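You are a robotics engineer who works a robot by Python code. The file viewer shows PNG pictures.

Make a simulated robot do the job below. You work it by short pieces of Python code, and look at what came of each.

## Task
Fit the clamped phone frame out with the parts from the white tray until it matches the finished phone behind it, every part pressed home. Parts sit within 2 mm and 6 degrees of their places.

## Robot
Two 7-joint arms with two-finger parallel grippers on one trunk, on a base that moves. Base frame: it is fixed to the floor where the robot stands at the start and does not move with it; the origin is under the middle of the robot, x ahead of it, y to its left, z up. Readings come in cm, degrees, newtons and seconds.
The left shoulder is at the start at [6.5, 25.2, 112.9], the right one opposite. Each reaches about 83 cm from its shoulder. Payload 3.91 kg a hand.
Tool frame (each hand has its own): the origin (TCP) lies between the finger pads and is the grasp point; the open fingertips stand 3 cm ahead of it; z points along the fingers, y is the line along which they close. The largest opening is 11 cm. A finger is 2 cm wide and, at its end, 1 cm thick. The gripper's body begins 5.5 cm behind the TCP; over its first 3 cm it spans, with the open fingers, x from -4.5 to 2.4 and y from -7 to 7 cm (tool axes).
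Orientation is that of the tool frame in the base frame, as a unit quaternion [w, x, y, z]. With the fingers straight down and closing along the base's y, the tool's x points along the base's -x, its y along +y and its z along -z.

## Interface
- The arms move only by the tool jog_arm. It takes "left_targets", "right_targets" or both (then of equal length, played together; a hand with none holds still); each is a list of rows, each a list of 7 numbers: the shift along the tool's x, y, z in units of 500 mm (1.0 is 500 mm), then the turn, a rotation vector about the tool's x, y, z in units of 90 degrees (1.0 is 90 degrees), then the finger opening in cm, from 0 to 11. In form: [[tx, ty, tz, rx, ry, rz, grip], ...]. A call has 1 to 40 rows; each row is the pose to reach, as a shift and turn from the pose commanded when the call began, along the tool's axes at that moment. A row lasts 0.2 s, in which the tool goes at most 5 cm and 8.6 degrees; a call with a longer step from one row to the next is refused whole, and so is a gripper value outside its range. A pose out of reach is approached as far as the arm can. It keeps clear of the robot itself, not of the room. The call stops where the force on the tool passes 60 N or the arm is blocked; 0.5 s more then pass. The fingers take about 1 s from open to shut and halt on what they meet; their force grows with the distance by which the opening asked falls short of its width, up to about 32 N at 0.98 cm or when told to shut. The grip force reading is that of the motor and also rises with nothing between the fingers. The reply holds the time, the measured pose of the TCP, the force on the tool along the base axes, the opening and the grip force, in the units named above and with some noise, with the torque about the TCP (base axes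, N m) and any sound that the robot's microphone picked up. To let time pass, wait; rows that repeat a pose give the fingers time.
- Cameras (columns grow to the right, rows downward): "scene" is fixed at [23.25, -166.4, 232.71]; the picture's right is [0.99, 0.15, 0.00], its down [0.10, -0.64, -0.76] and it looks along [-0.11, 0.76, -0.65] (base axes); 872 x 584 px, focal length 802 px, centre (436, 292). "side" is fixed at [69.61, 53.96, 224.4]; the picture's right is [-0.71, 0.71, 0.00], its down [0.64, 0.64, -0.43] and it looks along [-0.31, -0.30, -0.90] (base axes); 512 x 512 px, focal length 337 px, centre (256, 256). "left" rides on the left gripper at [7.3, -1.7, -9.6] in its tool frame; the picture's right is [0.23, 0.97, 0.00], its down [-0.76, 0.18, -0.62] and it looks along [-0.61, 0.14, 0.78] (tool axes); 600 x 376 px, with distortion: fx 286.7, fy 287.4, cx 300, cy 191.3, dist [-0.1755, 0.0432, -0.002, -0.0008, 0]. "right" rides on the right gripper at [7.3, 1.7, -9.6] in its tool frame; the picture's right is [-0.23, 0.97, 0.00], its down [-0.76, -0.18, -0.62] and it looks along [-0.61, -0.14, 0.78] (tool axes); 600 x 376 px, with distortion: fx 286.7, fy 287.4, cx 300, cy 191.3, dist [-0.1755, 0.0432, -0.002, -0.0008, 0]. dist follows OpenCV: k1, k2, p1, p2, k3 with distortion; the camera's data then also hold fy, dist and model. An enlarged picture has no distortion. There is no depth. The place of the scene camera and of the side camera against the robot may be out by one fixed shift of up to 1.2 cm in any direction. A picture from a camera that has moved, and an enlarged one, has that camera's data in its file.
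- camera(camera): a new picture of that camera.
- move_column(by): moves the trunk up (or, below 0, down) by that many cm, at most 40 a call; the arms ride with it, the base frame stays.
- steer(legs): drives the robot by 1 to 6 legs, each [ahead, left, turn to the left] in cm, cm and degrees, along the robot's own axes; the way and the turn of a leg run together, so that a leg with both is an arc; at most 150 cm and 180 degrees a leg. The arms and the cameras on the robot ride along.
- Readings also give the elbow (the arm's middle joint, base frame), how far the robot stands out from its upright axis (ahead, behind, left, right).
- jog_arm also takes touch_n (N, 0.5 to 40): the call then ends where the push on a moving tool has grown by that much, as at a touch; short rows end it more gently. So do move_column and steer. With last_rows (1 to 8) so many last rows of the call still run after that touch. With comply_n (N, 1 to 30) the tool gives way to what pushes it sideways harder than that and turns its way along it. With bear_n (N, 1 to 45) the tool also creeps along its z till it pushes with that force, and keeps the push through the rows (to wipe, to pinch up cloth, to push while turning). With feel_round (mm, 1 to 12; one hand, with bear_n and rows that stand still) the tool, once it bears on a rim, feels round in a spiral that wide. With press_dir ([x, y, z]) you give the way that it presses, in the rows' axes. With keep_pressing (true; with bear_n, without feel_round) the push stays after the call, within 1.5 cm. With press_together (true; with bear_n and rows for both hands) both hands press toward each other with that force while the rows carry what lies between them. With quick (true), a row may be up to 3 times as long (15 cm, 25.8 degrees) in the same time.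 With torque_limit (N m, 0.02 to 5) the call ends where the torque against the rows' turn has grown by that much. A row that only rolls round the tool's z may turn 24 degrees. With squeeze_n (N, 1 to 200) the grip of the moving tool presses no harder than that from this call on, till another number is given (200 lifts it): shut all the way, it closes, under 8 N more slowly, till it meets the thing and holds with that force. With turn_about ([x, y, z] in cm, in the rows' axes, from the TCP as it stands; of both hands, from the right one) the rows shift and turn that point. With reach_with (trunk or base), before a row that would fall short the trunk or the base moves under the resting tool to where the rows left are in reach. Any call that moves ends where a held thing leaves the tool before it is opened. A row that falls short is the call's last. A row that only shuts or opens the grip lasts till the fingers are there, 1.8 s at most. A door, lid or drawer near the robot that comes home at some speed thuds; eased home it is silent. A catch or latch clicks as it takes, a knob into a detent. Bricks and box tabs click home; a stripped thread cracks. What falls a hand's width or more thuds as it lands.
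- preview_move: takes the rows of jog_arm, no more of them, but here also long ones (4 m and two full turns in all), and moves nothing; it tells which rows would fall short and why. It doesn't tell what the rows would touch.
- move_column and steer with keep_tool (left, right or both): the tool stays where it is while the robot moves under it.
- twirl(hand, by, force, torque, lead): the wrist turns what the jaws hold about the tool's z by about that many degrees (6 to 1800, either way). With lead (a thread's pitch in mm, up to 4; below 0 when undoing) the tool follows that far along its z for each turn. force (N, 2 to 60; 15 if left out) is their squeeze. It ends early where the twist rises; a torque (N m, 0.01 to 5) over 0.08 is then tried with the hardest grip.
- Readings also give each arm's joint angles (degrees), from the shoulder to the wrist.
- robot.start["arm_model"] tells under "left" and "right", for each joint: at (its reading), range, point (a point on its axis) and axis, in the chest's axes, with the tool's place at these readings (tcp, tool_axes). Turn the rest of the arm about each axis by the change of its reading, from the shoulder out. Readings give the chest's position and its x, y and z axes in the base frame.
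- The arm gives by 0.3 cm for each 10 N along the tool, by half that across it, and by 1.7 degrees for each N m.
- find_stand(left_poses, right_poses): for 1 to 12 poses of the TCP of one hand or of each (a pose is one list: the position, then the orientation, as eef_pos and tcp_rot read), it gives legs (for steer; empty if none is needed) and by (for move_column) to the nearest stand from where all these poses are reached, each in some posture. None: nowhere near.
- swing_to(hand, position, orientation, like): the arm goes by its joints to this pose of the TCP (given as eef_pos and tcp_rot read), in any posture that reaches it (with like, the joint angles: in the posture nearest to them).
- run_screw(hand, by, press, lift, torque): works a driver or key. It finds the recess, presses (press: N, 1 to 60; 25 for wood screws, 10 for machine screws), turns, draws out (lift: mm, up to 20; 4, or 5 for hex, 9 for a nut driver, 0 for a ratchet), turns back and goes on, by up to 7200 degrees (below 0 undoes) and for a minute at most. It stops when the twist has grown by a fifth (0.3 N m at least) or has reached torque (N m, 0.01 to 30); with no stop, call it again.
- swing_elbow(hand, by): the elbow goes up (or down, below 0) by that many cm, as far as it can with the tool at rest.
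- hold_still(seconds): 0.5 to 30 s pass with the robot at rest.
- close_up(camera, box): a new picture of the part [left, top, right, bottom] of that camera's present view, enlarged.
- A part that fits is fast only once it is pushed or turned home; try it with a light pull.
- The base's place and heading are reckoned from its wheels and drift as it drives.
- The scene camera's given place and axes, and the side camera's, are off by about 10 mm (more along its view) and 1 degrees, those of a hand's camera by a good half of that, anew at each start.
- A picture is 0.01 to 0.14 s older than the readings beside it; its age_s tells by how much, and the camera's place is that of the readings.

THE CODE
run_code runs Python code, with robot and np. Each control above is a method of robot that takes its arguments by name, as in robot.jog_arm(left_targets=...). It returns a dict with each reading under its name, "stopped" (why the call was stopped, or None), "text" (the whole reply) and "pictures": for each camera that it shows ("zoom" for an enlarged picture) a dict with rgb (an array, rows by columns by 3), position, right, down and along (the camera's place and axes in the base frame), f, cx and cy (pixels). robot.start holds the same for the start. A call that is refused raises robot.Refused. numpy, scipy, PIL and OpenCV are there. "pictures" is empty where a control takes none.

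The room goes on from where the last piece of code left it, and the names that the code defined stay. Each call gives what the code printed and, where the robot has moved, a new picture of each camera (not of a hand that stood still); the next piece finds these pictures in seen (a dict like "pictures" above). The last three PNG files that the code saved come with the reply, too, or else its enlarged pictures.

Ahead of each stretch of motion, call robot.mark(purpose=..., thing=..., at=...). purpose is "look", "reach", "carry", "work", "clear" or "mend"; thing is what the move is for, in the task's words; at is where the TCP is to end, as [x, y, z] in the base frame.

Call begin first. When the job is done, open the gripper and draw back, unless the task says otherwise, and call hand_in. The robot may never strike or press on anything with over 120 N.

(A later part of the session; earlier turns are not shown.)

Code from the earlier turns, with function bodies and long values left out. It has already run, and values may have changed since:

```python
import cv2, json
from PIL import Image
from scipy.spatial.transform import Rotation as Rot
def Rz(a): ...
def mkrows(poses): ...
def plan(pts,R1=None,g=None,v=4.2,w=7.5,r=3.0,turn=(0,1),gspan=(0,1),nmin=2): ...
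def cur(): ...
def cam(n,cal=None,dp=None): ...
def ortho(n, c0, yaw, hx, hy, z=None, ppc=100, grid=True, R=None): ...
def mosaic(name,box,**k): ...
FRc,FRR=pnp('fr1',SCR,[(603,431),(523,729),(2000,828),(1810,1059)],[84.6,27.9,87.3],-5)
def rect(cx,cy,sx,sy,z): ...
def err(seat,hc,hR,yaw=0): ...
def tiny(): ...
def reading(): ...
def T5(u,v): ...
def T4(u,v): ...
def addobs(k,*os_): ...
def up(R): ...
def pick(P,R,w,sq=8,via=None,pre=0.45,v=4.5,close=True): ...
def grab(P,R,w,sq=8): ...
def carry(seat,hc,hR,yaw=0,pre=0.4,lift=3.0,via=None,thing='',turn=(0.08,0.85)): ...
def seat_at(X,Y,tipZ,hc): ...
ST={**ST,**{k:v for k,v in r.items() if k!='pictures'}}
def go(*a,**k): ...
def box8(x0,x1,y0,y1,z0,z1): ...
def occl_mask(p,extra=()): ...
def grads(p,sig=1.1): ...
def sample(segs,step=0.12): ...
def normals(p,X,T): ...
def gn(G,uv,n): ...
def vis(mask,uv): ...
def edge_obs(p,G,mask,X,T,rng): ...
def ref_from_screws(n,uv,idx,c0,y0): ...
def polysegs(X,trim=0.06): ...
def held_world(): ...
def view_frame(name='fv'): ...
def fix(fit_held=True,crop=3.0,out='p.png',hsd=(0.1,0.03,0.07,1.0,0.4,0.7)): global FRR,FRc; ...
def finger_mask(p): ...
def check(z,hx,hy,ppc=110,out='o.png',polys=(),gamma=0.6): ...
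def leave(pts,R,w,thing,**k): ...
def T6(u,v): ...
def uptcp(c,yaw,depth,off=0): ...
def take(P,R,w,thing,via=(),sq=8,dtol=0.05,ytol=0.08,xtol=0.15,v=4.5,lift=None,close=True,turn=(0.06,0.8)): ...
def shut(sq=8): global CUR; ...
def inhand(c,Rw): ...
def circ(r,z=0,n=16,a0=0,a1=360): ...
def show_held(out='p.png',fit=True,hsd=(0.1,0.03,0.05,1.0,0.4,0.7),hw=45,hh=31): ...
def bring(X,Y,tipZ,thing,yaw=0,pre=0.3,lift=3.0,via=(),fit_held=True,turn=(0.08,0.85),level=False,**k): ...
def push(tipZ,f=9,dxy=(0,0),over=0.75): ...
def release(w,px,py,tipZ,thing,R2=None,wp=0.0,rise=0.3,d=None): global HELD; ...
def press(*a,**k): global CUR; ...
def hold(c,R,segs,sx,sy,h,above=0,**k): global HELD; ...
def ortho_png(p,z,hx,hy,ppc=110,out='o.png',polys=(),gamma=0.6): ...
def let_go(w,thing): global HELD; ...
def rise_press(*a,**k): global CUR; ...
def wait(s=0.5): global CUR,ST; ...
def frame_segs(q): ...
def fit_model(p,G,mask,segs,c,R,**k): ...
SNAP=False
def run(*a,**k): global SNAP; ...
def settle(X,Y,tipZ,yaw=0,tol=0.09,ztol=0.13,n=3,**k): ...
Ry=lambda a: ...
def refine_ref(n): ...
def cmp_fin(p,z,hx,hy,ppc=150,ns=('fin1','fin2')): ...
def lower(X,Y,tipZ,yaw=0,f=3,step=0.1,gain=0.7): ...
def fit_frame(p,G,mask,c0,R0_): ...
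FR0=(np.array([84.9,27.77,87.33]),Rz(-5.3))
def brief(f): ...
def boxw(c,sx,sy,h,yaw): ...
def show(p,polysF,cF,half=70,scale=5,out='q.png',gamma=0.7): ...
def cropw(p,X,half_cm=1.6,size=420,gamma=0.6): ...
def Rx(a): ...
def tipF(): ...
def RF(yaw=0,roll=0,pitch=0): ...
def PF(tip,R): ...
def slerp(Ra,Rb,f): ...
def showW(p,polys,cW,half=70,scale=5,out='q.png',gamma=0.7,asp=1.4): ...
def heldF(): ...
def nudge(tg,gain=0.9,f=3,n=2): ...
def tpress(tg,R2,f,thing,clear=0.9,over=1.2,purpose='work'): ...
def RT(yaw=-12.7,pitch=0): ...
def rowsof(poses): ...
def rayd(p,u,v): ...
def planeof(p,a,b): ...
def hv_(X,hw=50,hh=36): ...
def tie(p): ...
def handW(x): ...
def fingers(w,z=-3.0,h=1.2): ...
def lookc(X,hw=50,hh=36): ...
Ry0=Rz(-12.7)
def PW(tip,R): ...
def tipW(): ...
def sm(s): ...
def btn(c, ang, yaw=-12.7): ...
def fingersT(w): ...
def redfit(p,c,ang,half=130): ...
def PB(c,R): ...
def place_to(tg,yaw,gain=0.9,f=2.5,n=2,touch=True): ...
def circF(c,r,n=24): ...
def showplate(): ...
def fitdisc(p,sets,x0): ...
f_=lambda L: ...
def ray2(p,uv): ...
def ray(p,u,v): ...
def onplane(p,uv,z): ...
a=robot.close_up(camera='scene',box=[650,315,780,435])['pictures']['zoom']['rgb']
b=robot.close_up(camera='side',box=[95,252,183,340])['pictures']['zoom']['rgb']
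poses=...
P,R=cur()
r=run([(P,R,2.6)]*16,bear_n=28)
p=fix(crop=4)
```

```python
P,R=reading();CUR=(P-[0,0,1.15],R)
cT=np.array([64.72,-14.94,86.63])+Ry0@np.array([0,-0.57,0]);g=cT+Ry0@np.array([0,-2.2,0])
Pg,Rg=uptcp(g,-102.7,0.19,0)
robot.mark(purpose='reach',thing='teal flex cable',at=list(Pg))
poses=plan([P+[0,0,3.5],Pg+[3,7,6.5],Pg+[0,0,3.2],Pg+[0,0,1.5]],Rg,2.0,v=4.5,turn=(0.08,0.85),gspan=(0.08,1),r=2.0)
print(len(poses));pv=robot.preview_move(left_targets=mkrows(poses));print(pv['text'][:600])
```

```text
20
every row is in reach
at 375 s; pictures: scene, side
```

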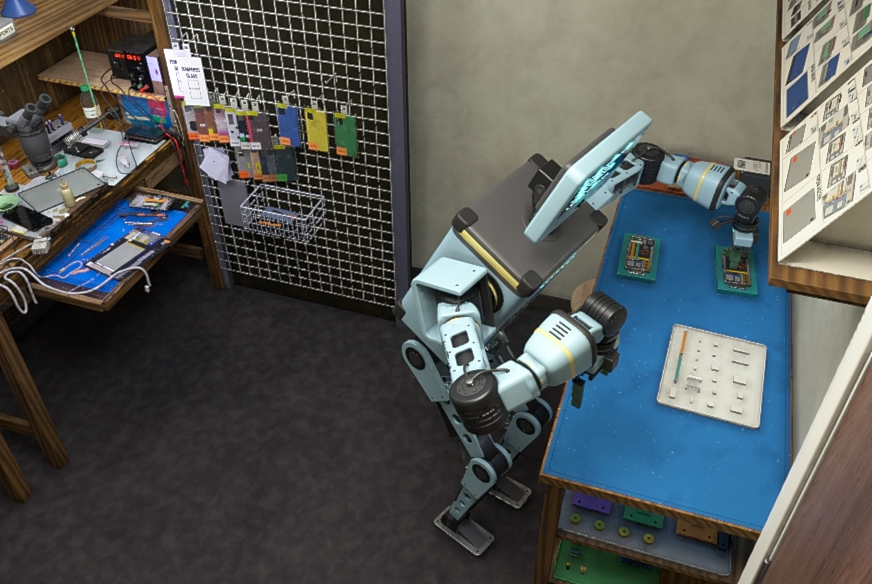

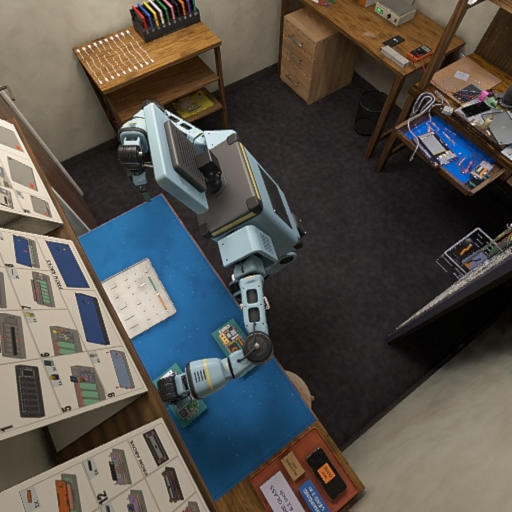

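```python
r=run(poses,squeeze_n=200)
m=mosaic('tr9',[130,0,470,245]);p=cam('tr9')
im=ortho(p,cT,-12.7,(-2,6.5),(-7.5,9),z=0,ppc=85);Image.fromarray(im).save('a.png')
print(Ry0.T@(tipW()-g))
```

```text
t 379.1 at [ 64.39 -17.65  90.9 ] err [ 0.28 -0.01 -0.04] rot [0.06 0.39 0.17] F [0.1, -0.3, -0.5] w 2.01 gf 0.2 ['stops so far: 1']
[0.25 0.05 1.21]
at 379 s; pictures: scene, left, side, a.png
```

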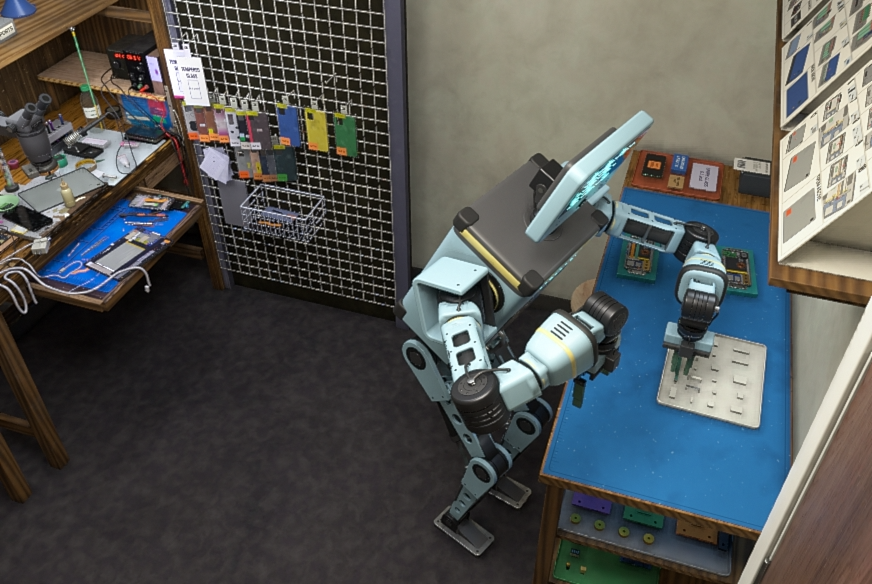

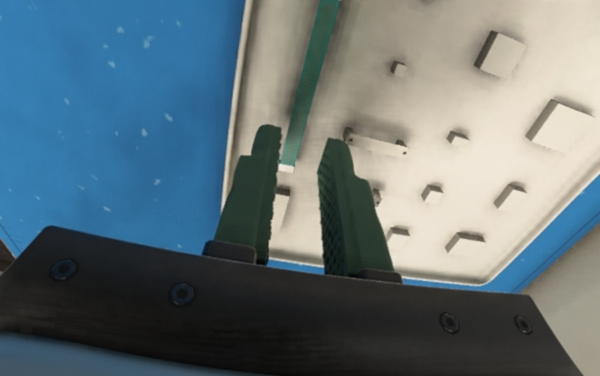

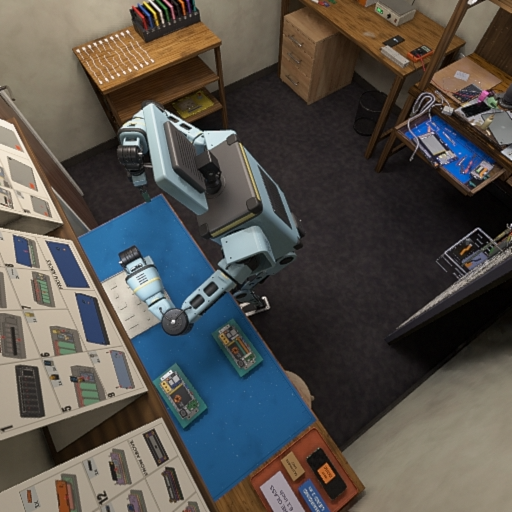

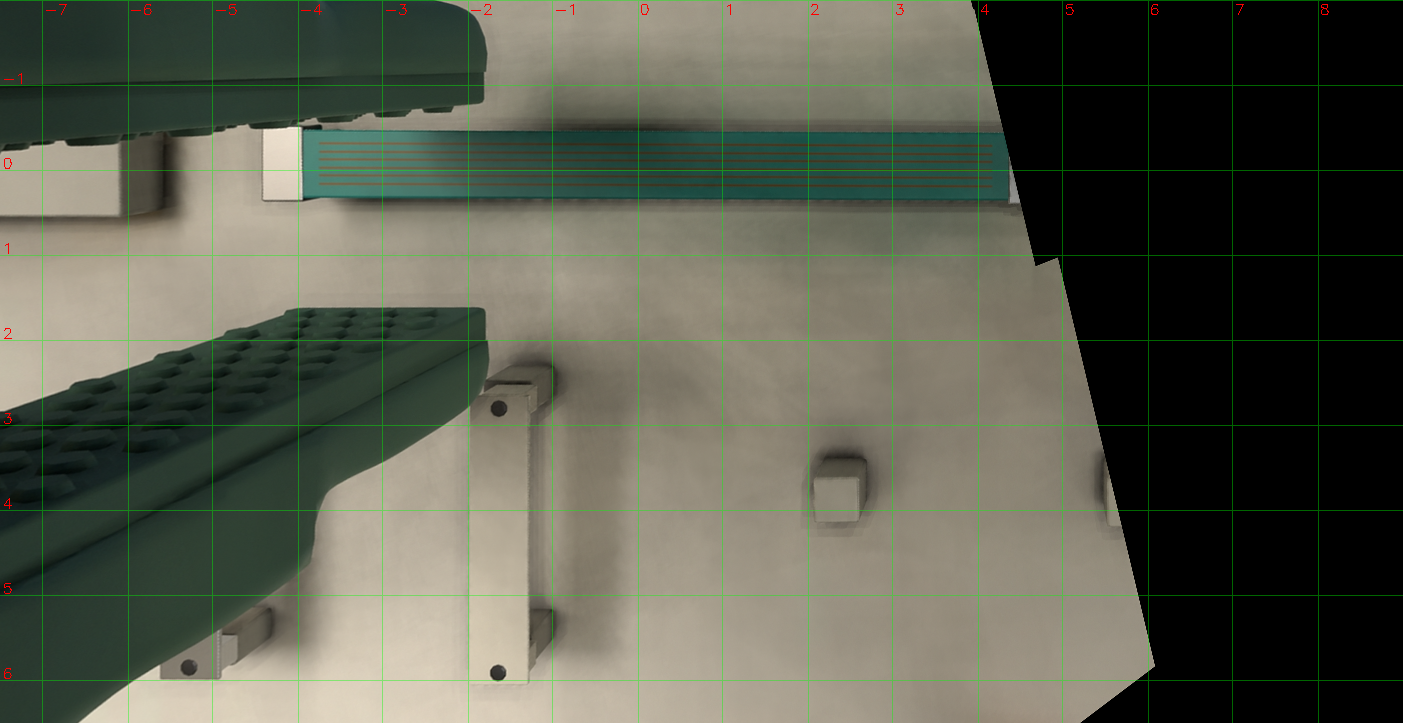

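```python
cT0=cT.copy();cT=cT0+Ry0@np.array([-0.06,0.205,0]);g=cT+Ry0@np.array([-0.01,-2.3,0])
Pg,Rg=uptcp(g,-102.9,0.19,0);P,R=cur()
robot.mark(purpose='reach',thing='teal flex cable',at=list(Pg))
r=run([(np.r_[(P[:2]+Pg[:2]*2)/3,Pg[2]+1.0],Rg,1.6),(Pg+[0,0,0.5],Rg,1.6),(Pg+[0,0,0.2],Rg,1.6),(Pg+[0,0,0.05],Rg,1.6)])
m=mosaic('h',[230,0,390,200]);p=cam('h')
im=ortho(p,cT,-12.9,(-1.5,1.5),(-5.5,5),z=0,ppc=130);Image.fromarray(im).save('a.png')
print(Ry0.T@(tipW()-g))
```

```text
t 380.3 at [ 64.07 -17.53  89.2 ] err [-0.   -0.   -0.29] rot [ 0.07  0.28 -0.14] F [-0.2, -0.7, 0.9] w 1.65 gf 0.0 ['stops so far: 1']
[-0.02 -0.   -0.49]
at 380 s; pictures: scene, left, side, a.png
```

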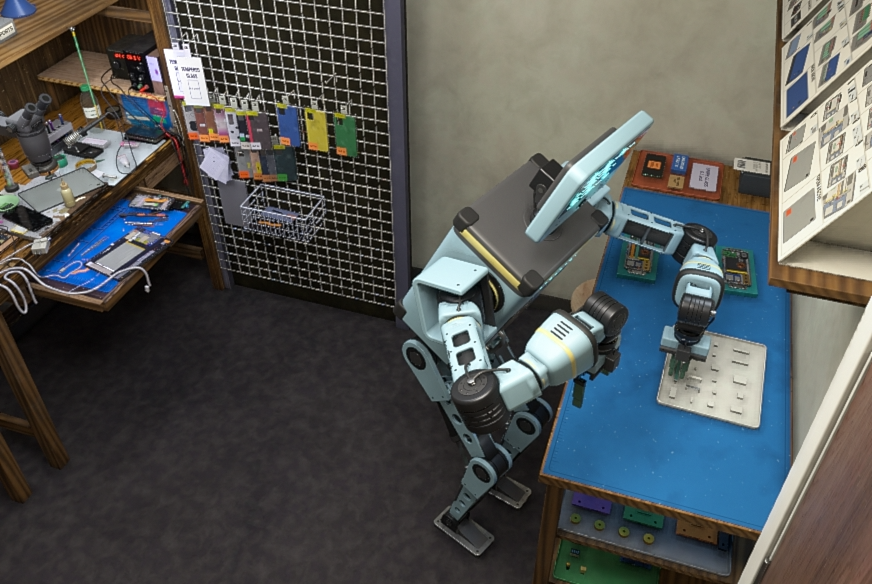

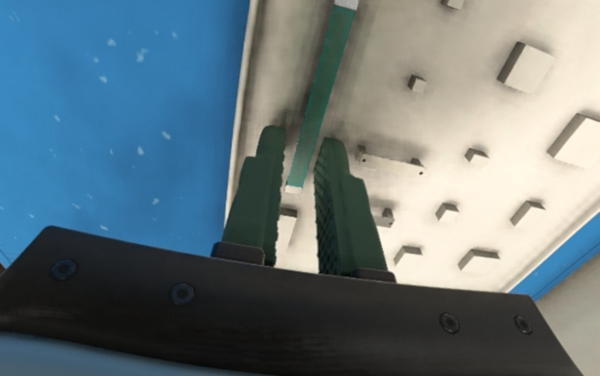

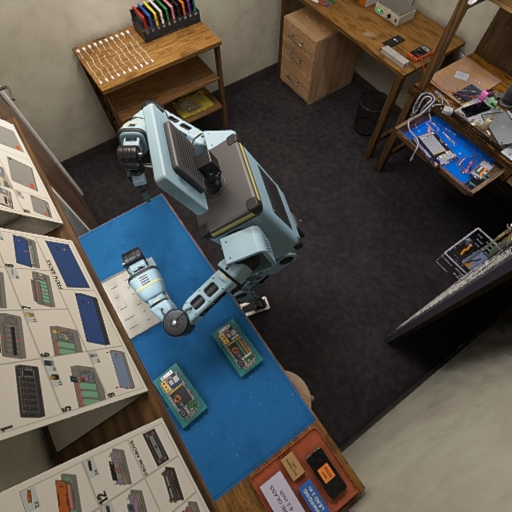

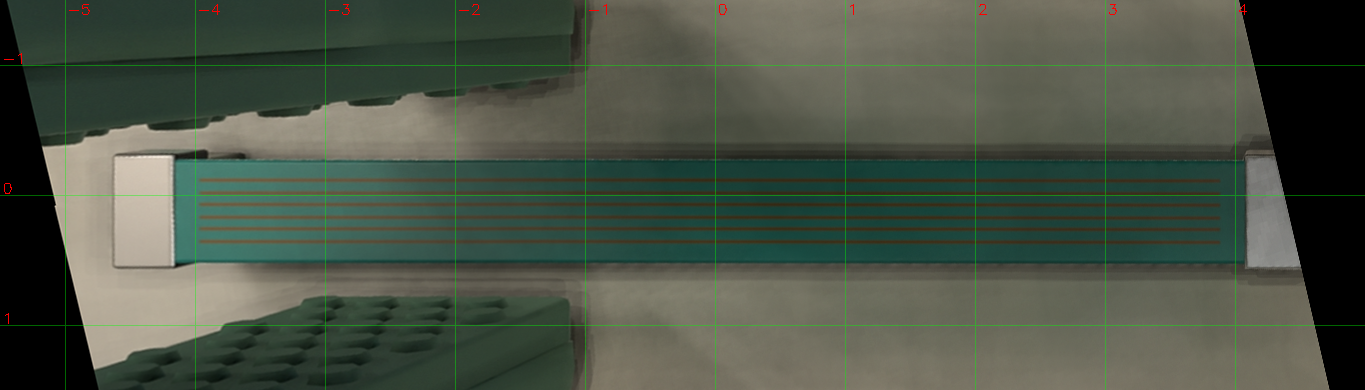

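```python
P,R=cur();d=Ry0@np.array([0.14,0,0])+[0,0,0.15]
r=run([(P+d/2,R,1.6),(P+d,R,1.6)])
m=mosaic('h',[230,0,390,200]);p=cam('h')
im=ortho(p,cT,-12.9,(-1.5,1.5),(-5.5,5),z=0,ppc=130);Image.fromarray(im).save('a.png')
print(Ry0.T@(tipW()-g))
```

```text
t 381.0 at [ 64.16 -17.65  89.4 ] err [-0.04 -0.1   0.05] rot [-0.04 -0.03  0.05] F [-0.2, 0.0, -0.6] w 1.65 gf 0.0 ['stops so far: 1']
[ 0.11 -0.11 -0.29]
at 381 s; pictures: scene, side, a.png
```

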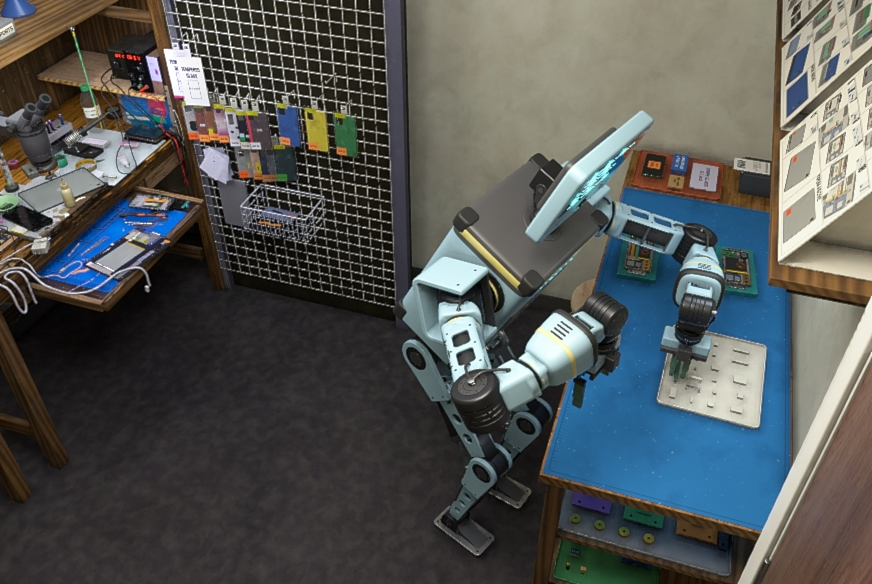

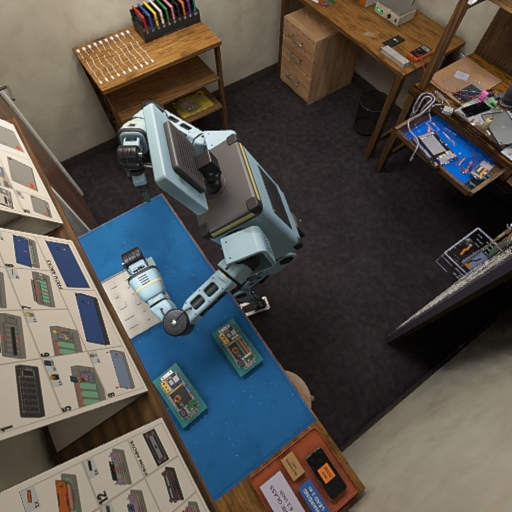

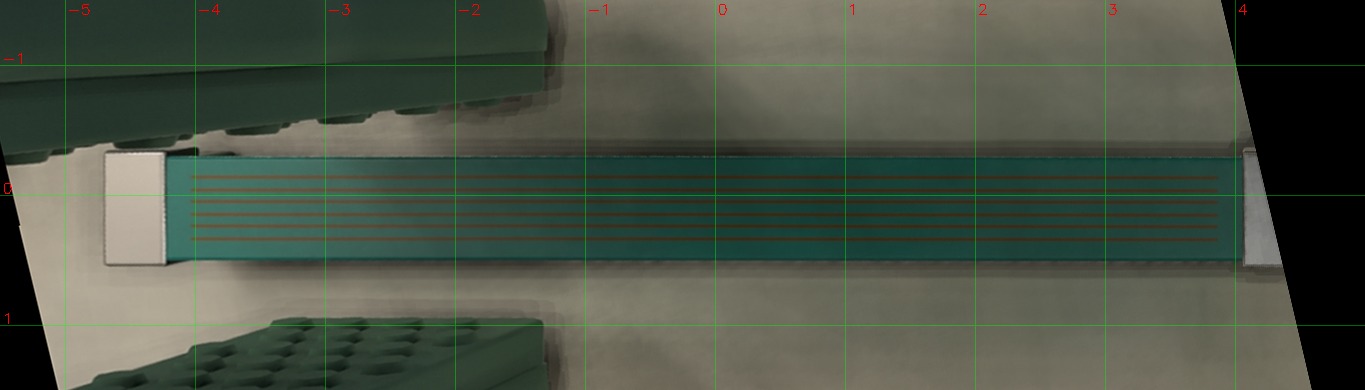

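```python
shut(5)
m=mosaic('h',[230,0,390,200]);p=cam('h')
im=ortho(p,cT,-12.9,(-1.5,1.5),(-5.5,5),z=0,ppc=130);Image.fromarray(im).save('a.png')
print(Ry0.T@(tipW()-g))
```

```text
t 382.0 at [ 64.17 -17.66  89.41] err [ 0.   -0.01  0.01] rot [-0.01 -0.   -0.01] F [0.1, -0.6, 0.5] w 0.77 gf 4.1 ['stops so far: 1']
[ 0.11 -0.11 -0.28]
at 382 s; pictures: scene, left, side, a.png
```

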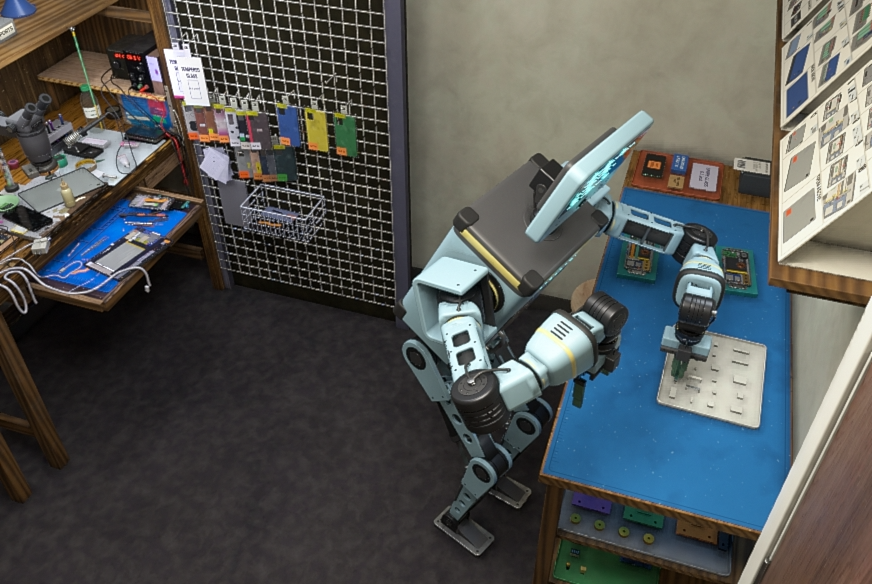

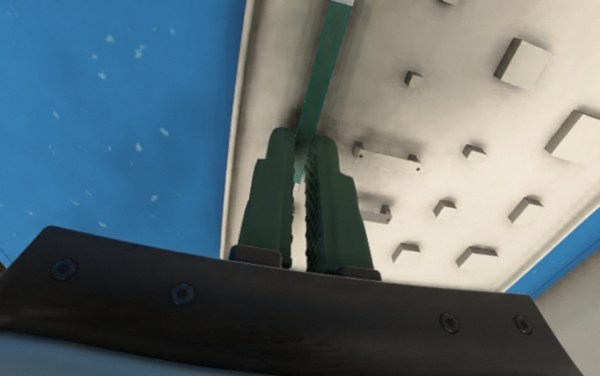

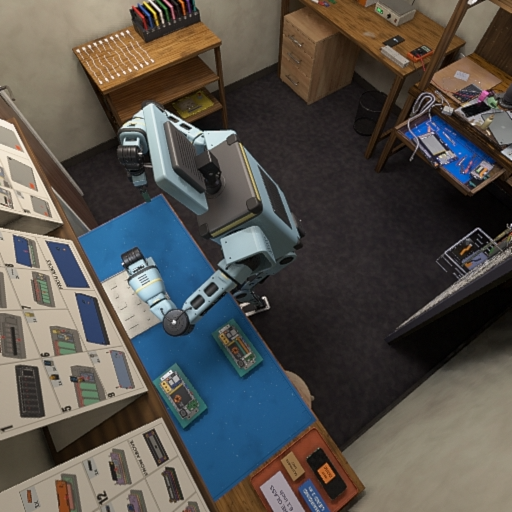

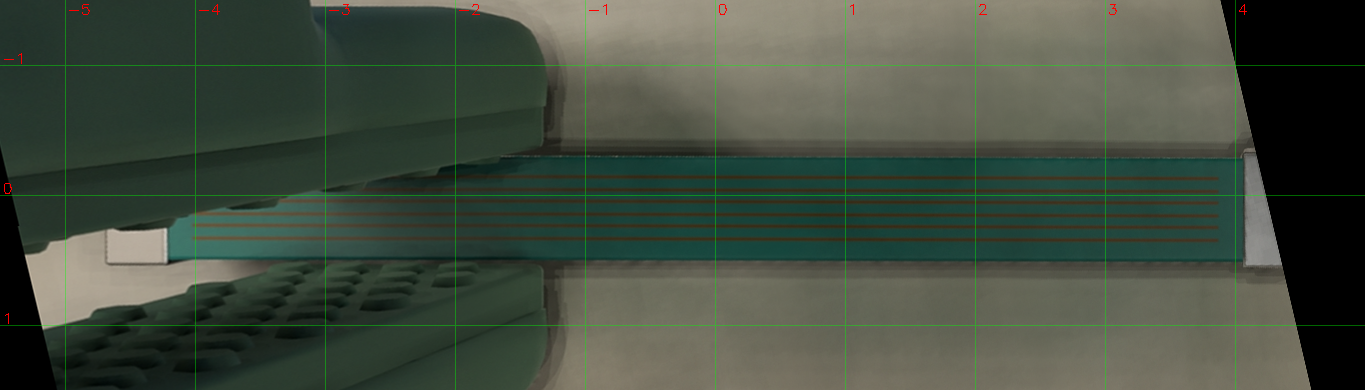

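```python
P,R=cur();cw=cT+Rz(-12.9)@np.array([0.108,-0.07,0]);h=up(R).T@(cw-P);print(h)
Rh=up(R).T@Rz(-12.85-90);print(Rot.from_matrix(Rh).as_euler('xyz',degrees=True))
segs=polysegs(rect(0,0,8.3,0.8,0))+polysegs(rect(4.385,0,0.47,0.875,0))+polysegs(rect(-4.385,0,0.47,0.875,0))
hold(h,Rh,segs,9.24,0.875,0.47,0)
pf=cam('fv')
a=ortho(pf,FRc,0,(-3.7,0.6),(-4.2,-2.6),z=0.08,R=FRR,ppc=240);b=ortho(pf,FRc,0,(-3.7,0.6),(4.6,6.2),z=0.08,R=FRR,ppc=240)
Image.fromarray((255*(np.hstack([a,b])/255.)**0.6).astype(np.uint8)).save('a.png')
```

```text
[-2.34 -0.01 -2.78]
[0.25 0.03 0.15]
at 382 s; pictures: a.png
```

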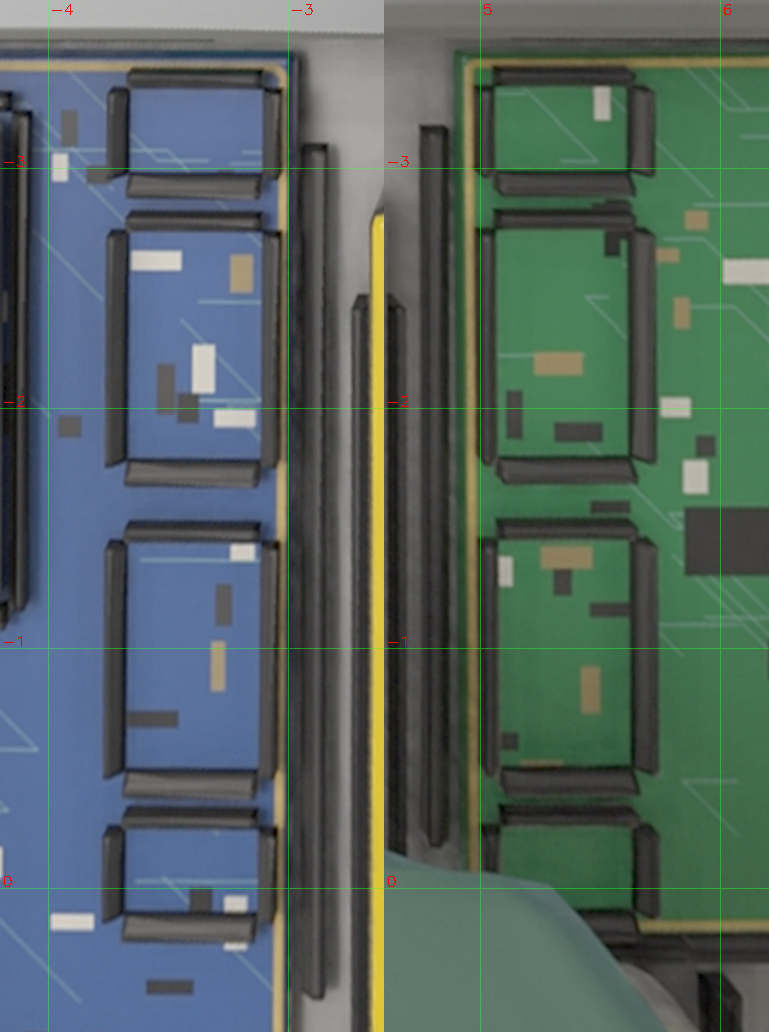

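```python
FRc,FRR=FR0[0].copy(),FR0[1].copy()
bring(-0.875,1.0,0.33,'teal flex cable',yaw=-90,pre=0.45,crop=5,fit_held=False)
print(heldF(),tipF())
p=cam('fv')
def ends(p,X0=-3.7,X1=0.6,z=0.0,ppc=150,Y0=-4.5,Y1=6.3):
    im=ortho(p,FRc,0,(X0,X1),(Y0,Y1),z=z,R=FRR,ppc=ppc);return (255*(im/255.)**0.6).astype(np.uint8)
Image.fromarray(ends(p,ppc=130)).save('a.png')
```

```text
t 385.7 at [83.65 26.35 91.25] err [-0.26 -0.17  0.14] rot [ 0.28 -0.12  0.02] F [-0.3, 0.6, 0.0] w 0.77 gf 4.4 ['stops so far: 1']
frame(0 screws, d [0. 0.]) shift [-0.04  0.05 -0.05 -0.11 -0.07  0.03] sd [0.004, 0.027, 0.011, 0.043] n 265/800 med 0.6px
part-seat (frame axes) [-0.19 -0.23  0.65] yaw 0.13 tip Z 0.96
[-1.07  0.77  1.2 ] [-1.06 -1.56  0.96]
at 386 s; pictures: scene, left, side, p.png, a.png
```

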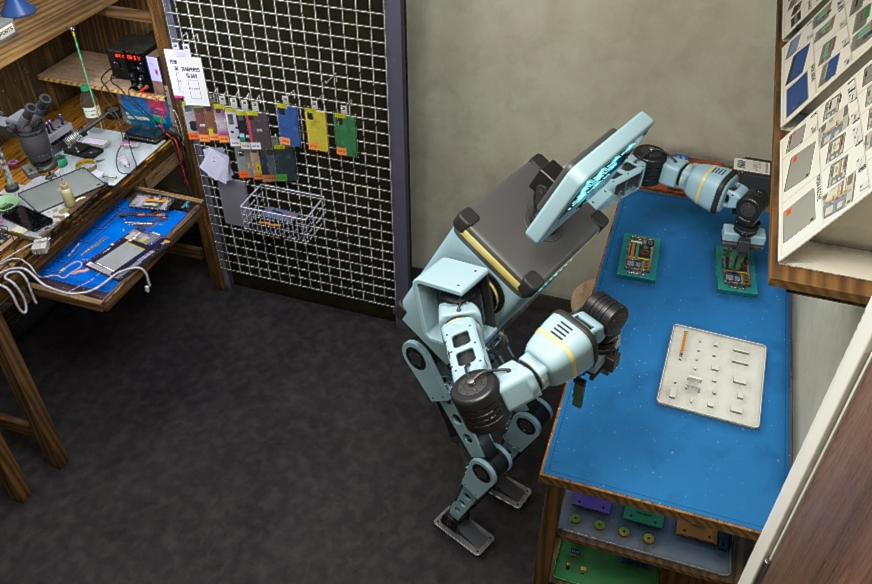

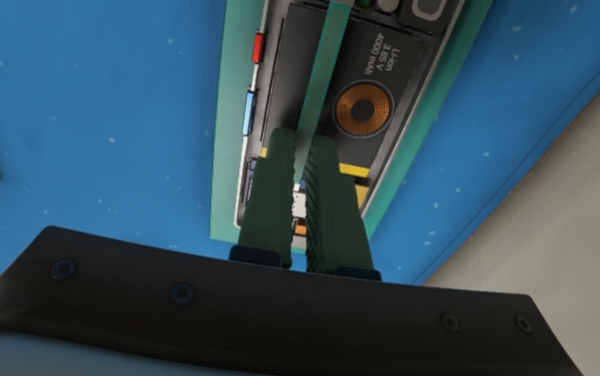

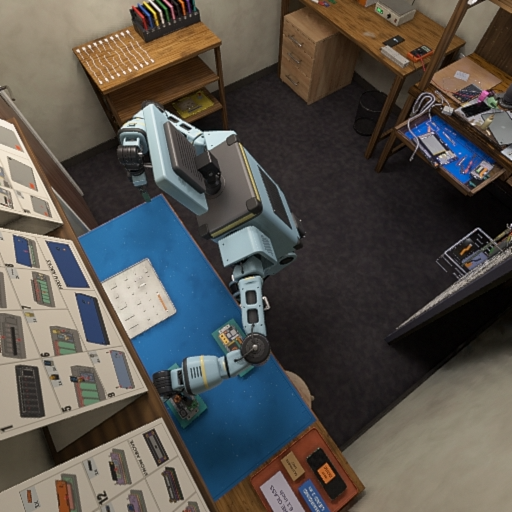

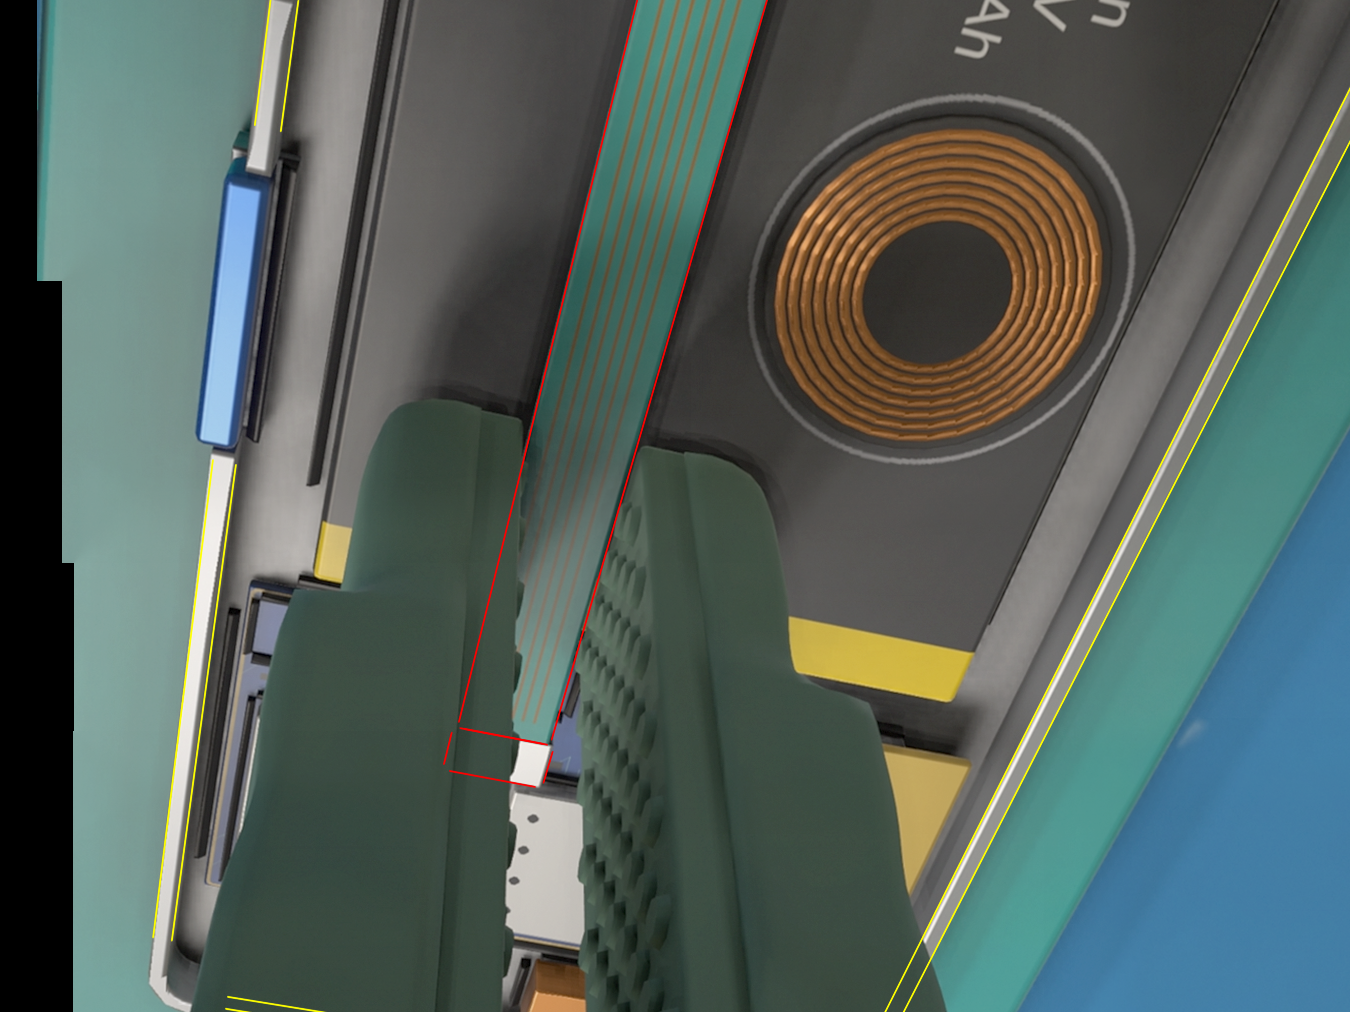

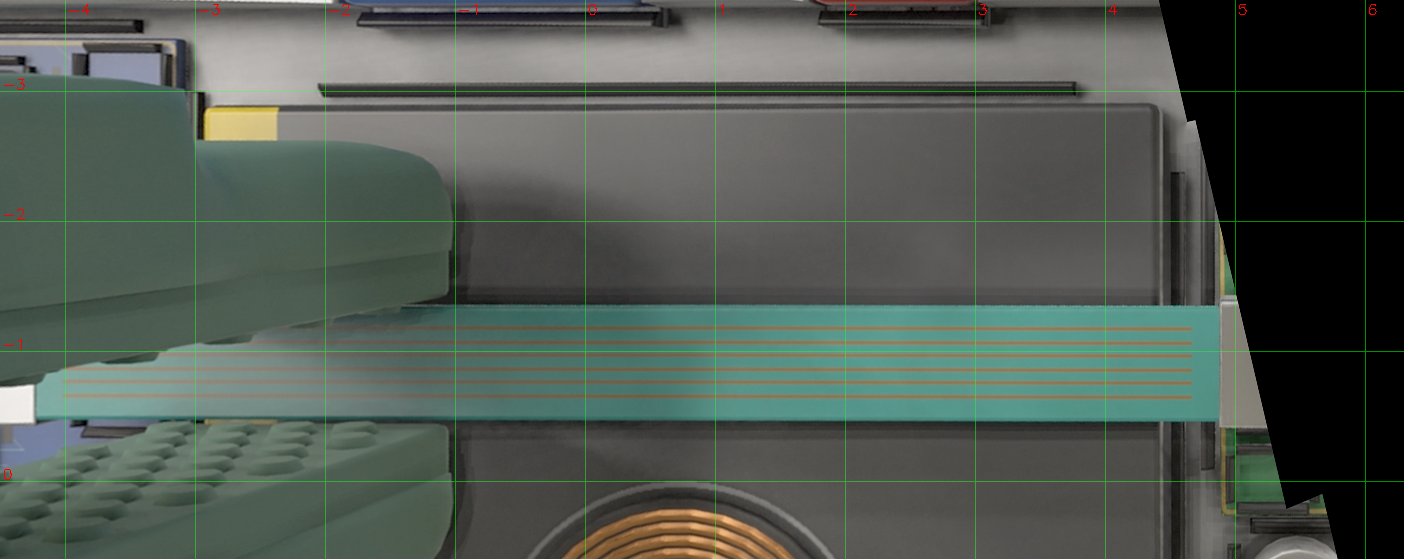

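```python
FRc=FRc-FRR@np.array([0,0.125,0])
def gimg(p,z,hx,hy,ppc=80):
    im=ortho(p,FRc,0,hx,hy,z=z,R=FRR,ppc=ppc,grid=False);g=cv2.cvtColor(im,cv2.COLOR_RGB2GRAY).astype(np.float32)
    g=np.log(g+8);return cv2.GaussianBlur(g,(0,0),1.2)-cv2.GaussianBlur(g,(0,0),10)
TPL=dict(hx=(0.7,2.7),hy=(2.4,4.7),z=0.245);TPL['im']=gimg(p,TPL['z'],TPL['hx'],TPL['hy'])
def refix(T=None):
    global FRc
    T=TPL if T is None else T
    p=fix(fit_held=False,crop=5)
    hx,hy=T['hx'],T['hy'];b=gimg(p,T['z'],(hx[0]-0.4,hx[1]+0.4),(hy[0]-0.4,hy[1]+0.4))
    m=cv2.matchTemplate(b,T['im'],cv2.TM_CCOEFF_NORMED);_,q,_,(u,v)=cv2.minMaxLoc(m)
    d=np.array([v/80-0.4,u/80-0.4,0]);print('  template',d,round(q,2))
    if q>0.6: FRc=FRc+FRR@d
    return p
print(heldF())
robot.mark(purpose='carry',thing='teal flex cable',at=list(cur()[0]-[0,0,0.5]))
r=place_to([-0.875,1.0,0.72],-90,gain=0.9,n=3)
p=refix();print(heldF(),tipF())
Image.fromarray(ends(p,ppc=130)).save('a.png')
```

```text
[-1.07  0.9   1.2 ]
t 386.5 at [83.83 26.54 90.83] err [0.   0.12 0.06] rot [0.02 0.04 0.11] F [0.4, 0.4, 0.1] w 0.77 gf 5.5 ['stops so far: 1']
frame(0 screws, d [0. 0.]) shift [-0.    0.   -0.04 -0.09 -0.06  0.01] sd [0.01, 0.1, 0.011, 0.042] n 263/800 med 0.6px
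  template [0. 0. 0.] 0.96
[-0.95  1.03  0.78] [-0.95 -1.31  0.54]
at 387 s; pictures: scene, left, side, p.png, a.png
```

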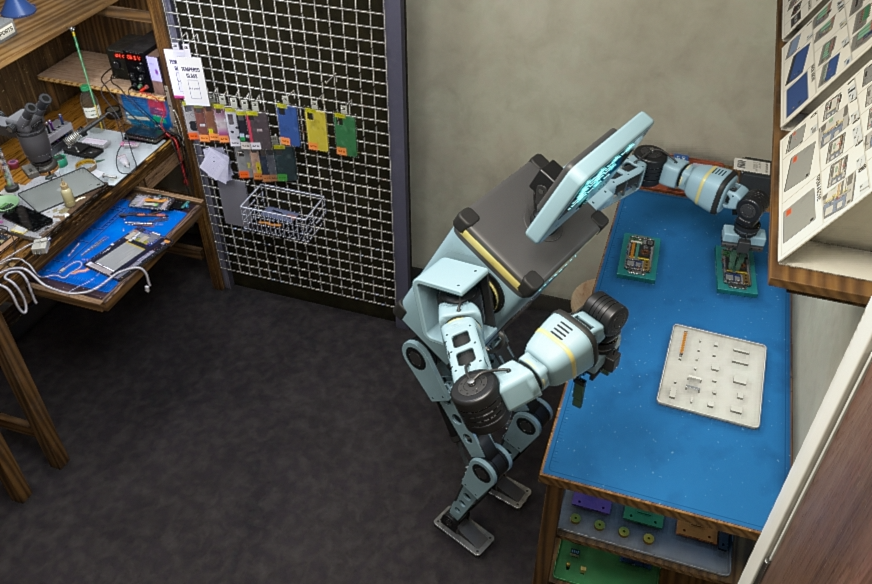

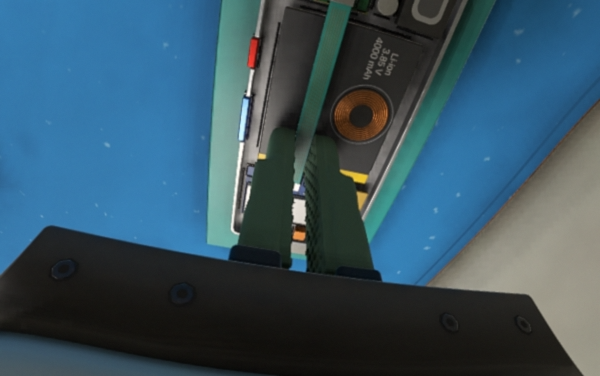

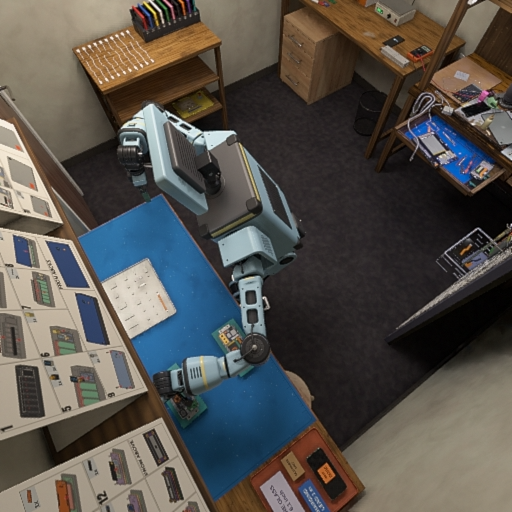

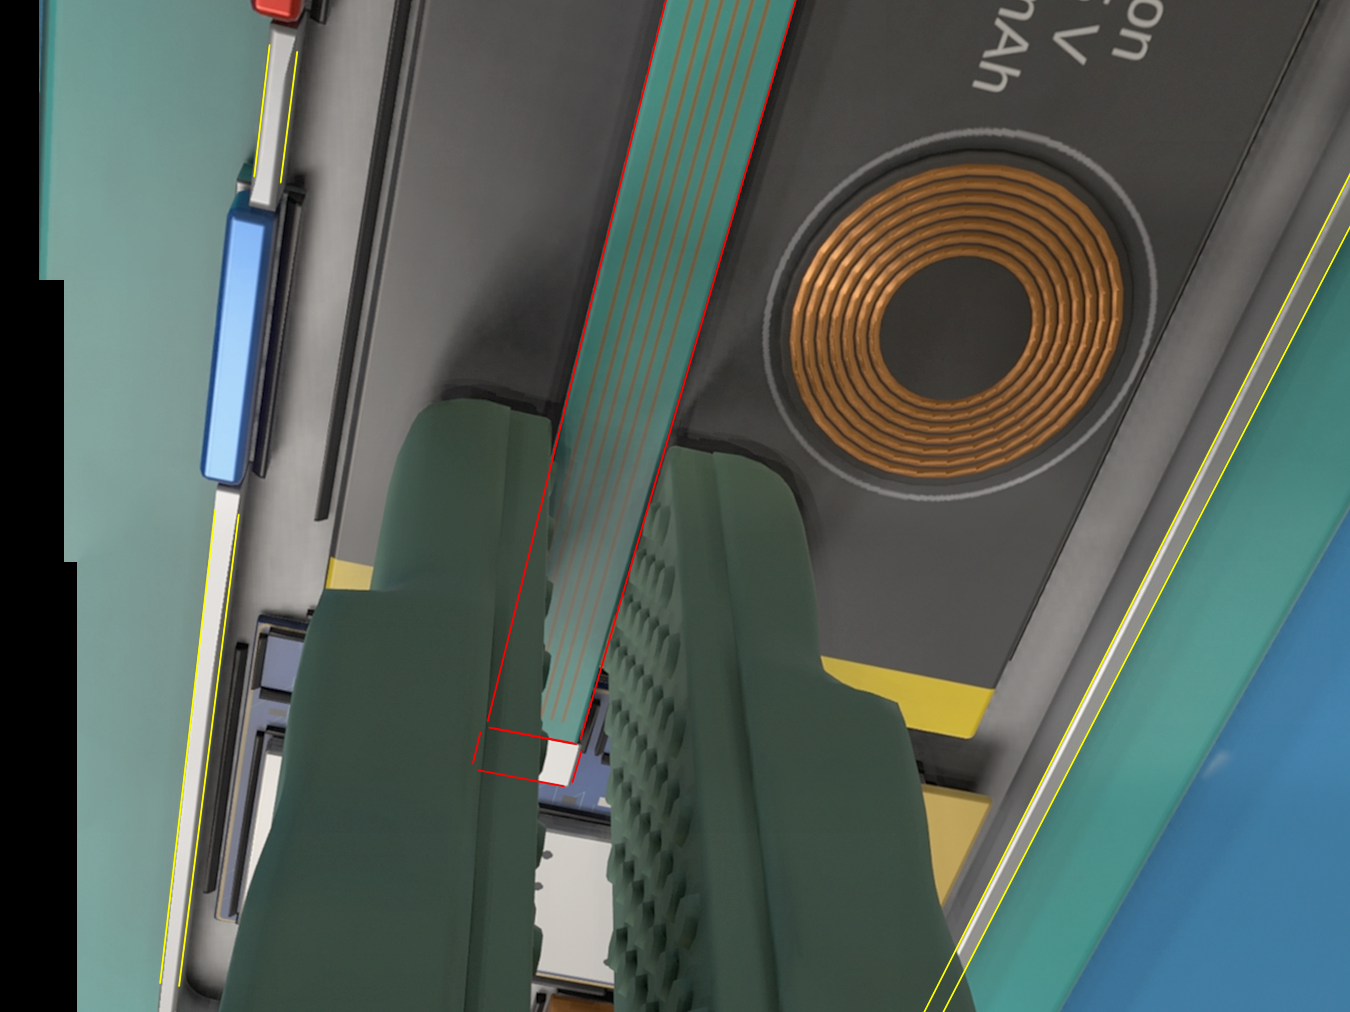

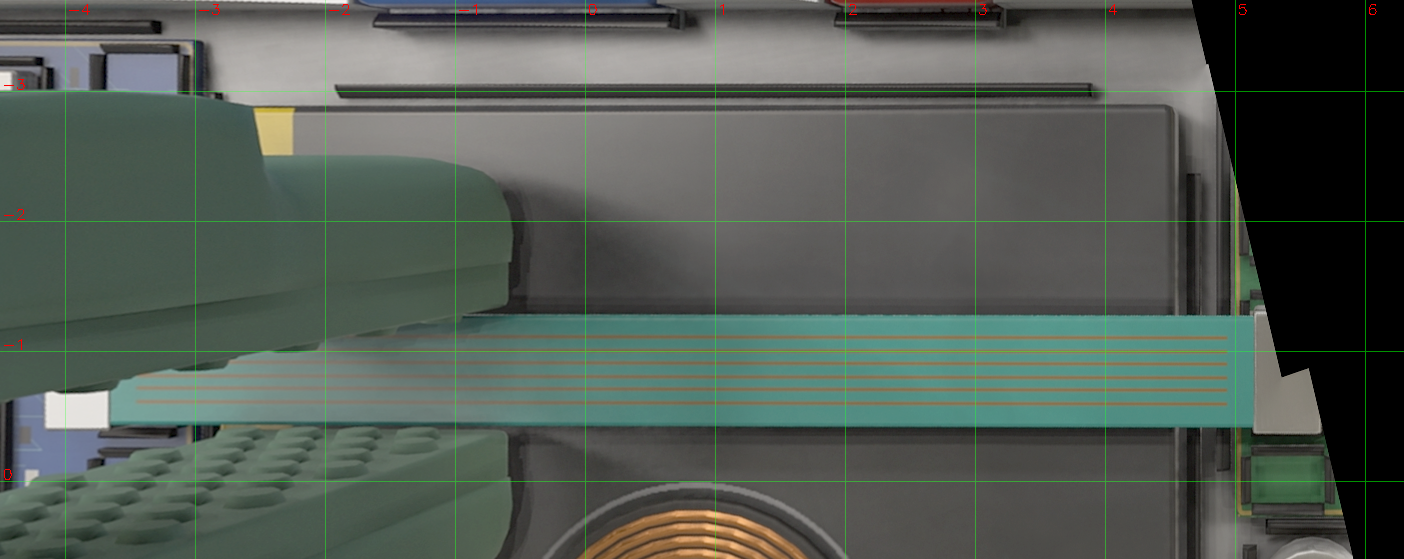

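```python
robot.mark(purpose='carry',thing='teal flex cable',at=list(cur()[0]-[0,0,0.2]))
r=place_to([-0.875,1.0,0.60],-90,gain=0.95,n=2)
p=refix();print(heldF(),tipF())
Image.fromarray(ends(p,ppc=130,z=0.05)).save('a.png')
```

```text
t 387.2 at [83.94 26.47 90.63] err [ 0.04 -0.04 -0.02] rot [-0.02 -0.03  0.13] F [0.1, -0.5, 0.9] w 0.77 gf 4.9 ['stops so far: 1']
frame(0 screws, d [0. 0.]) shift [-0.03  0.   -0.03 -0.07 -0.07  0.01] sd [0.01, 0.1, 0.011, 0.043] n 257/800 med 0.6px
  template [ 0.   -0.11  0.  ] 0.98
[-0.81  1.08  0.57] [-0.8  -1.26  0.33]
at 387 s; pictures: scene, side, p.png, a.png
```

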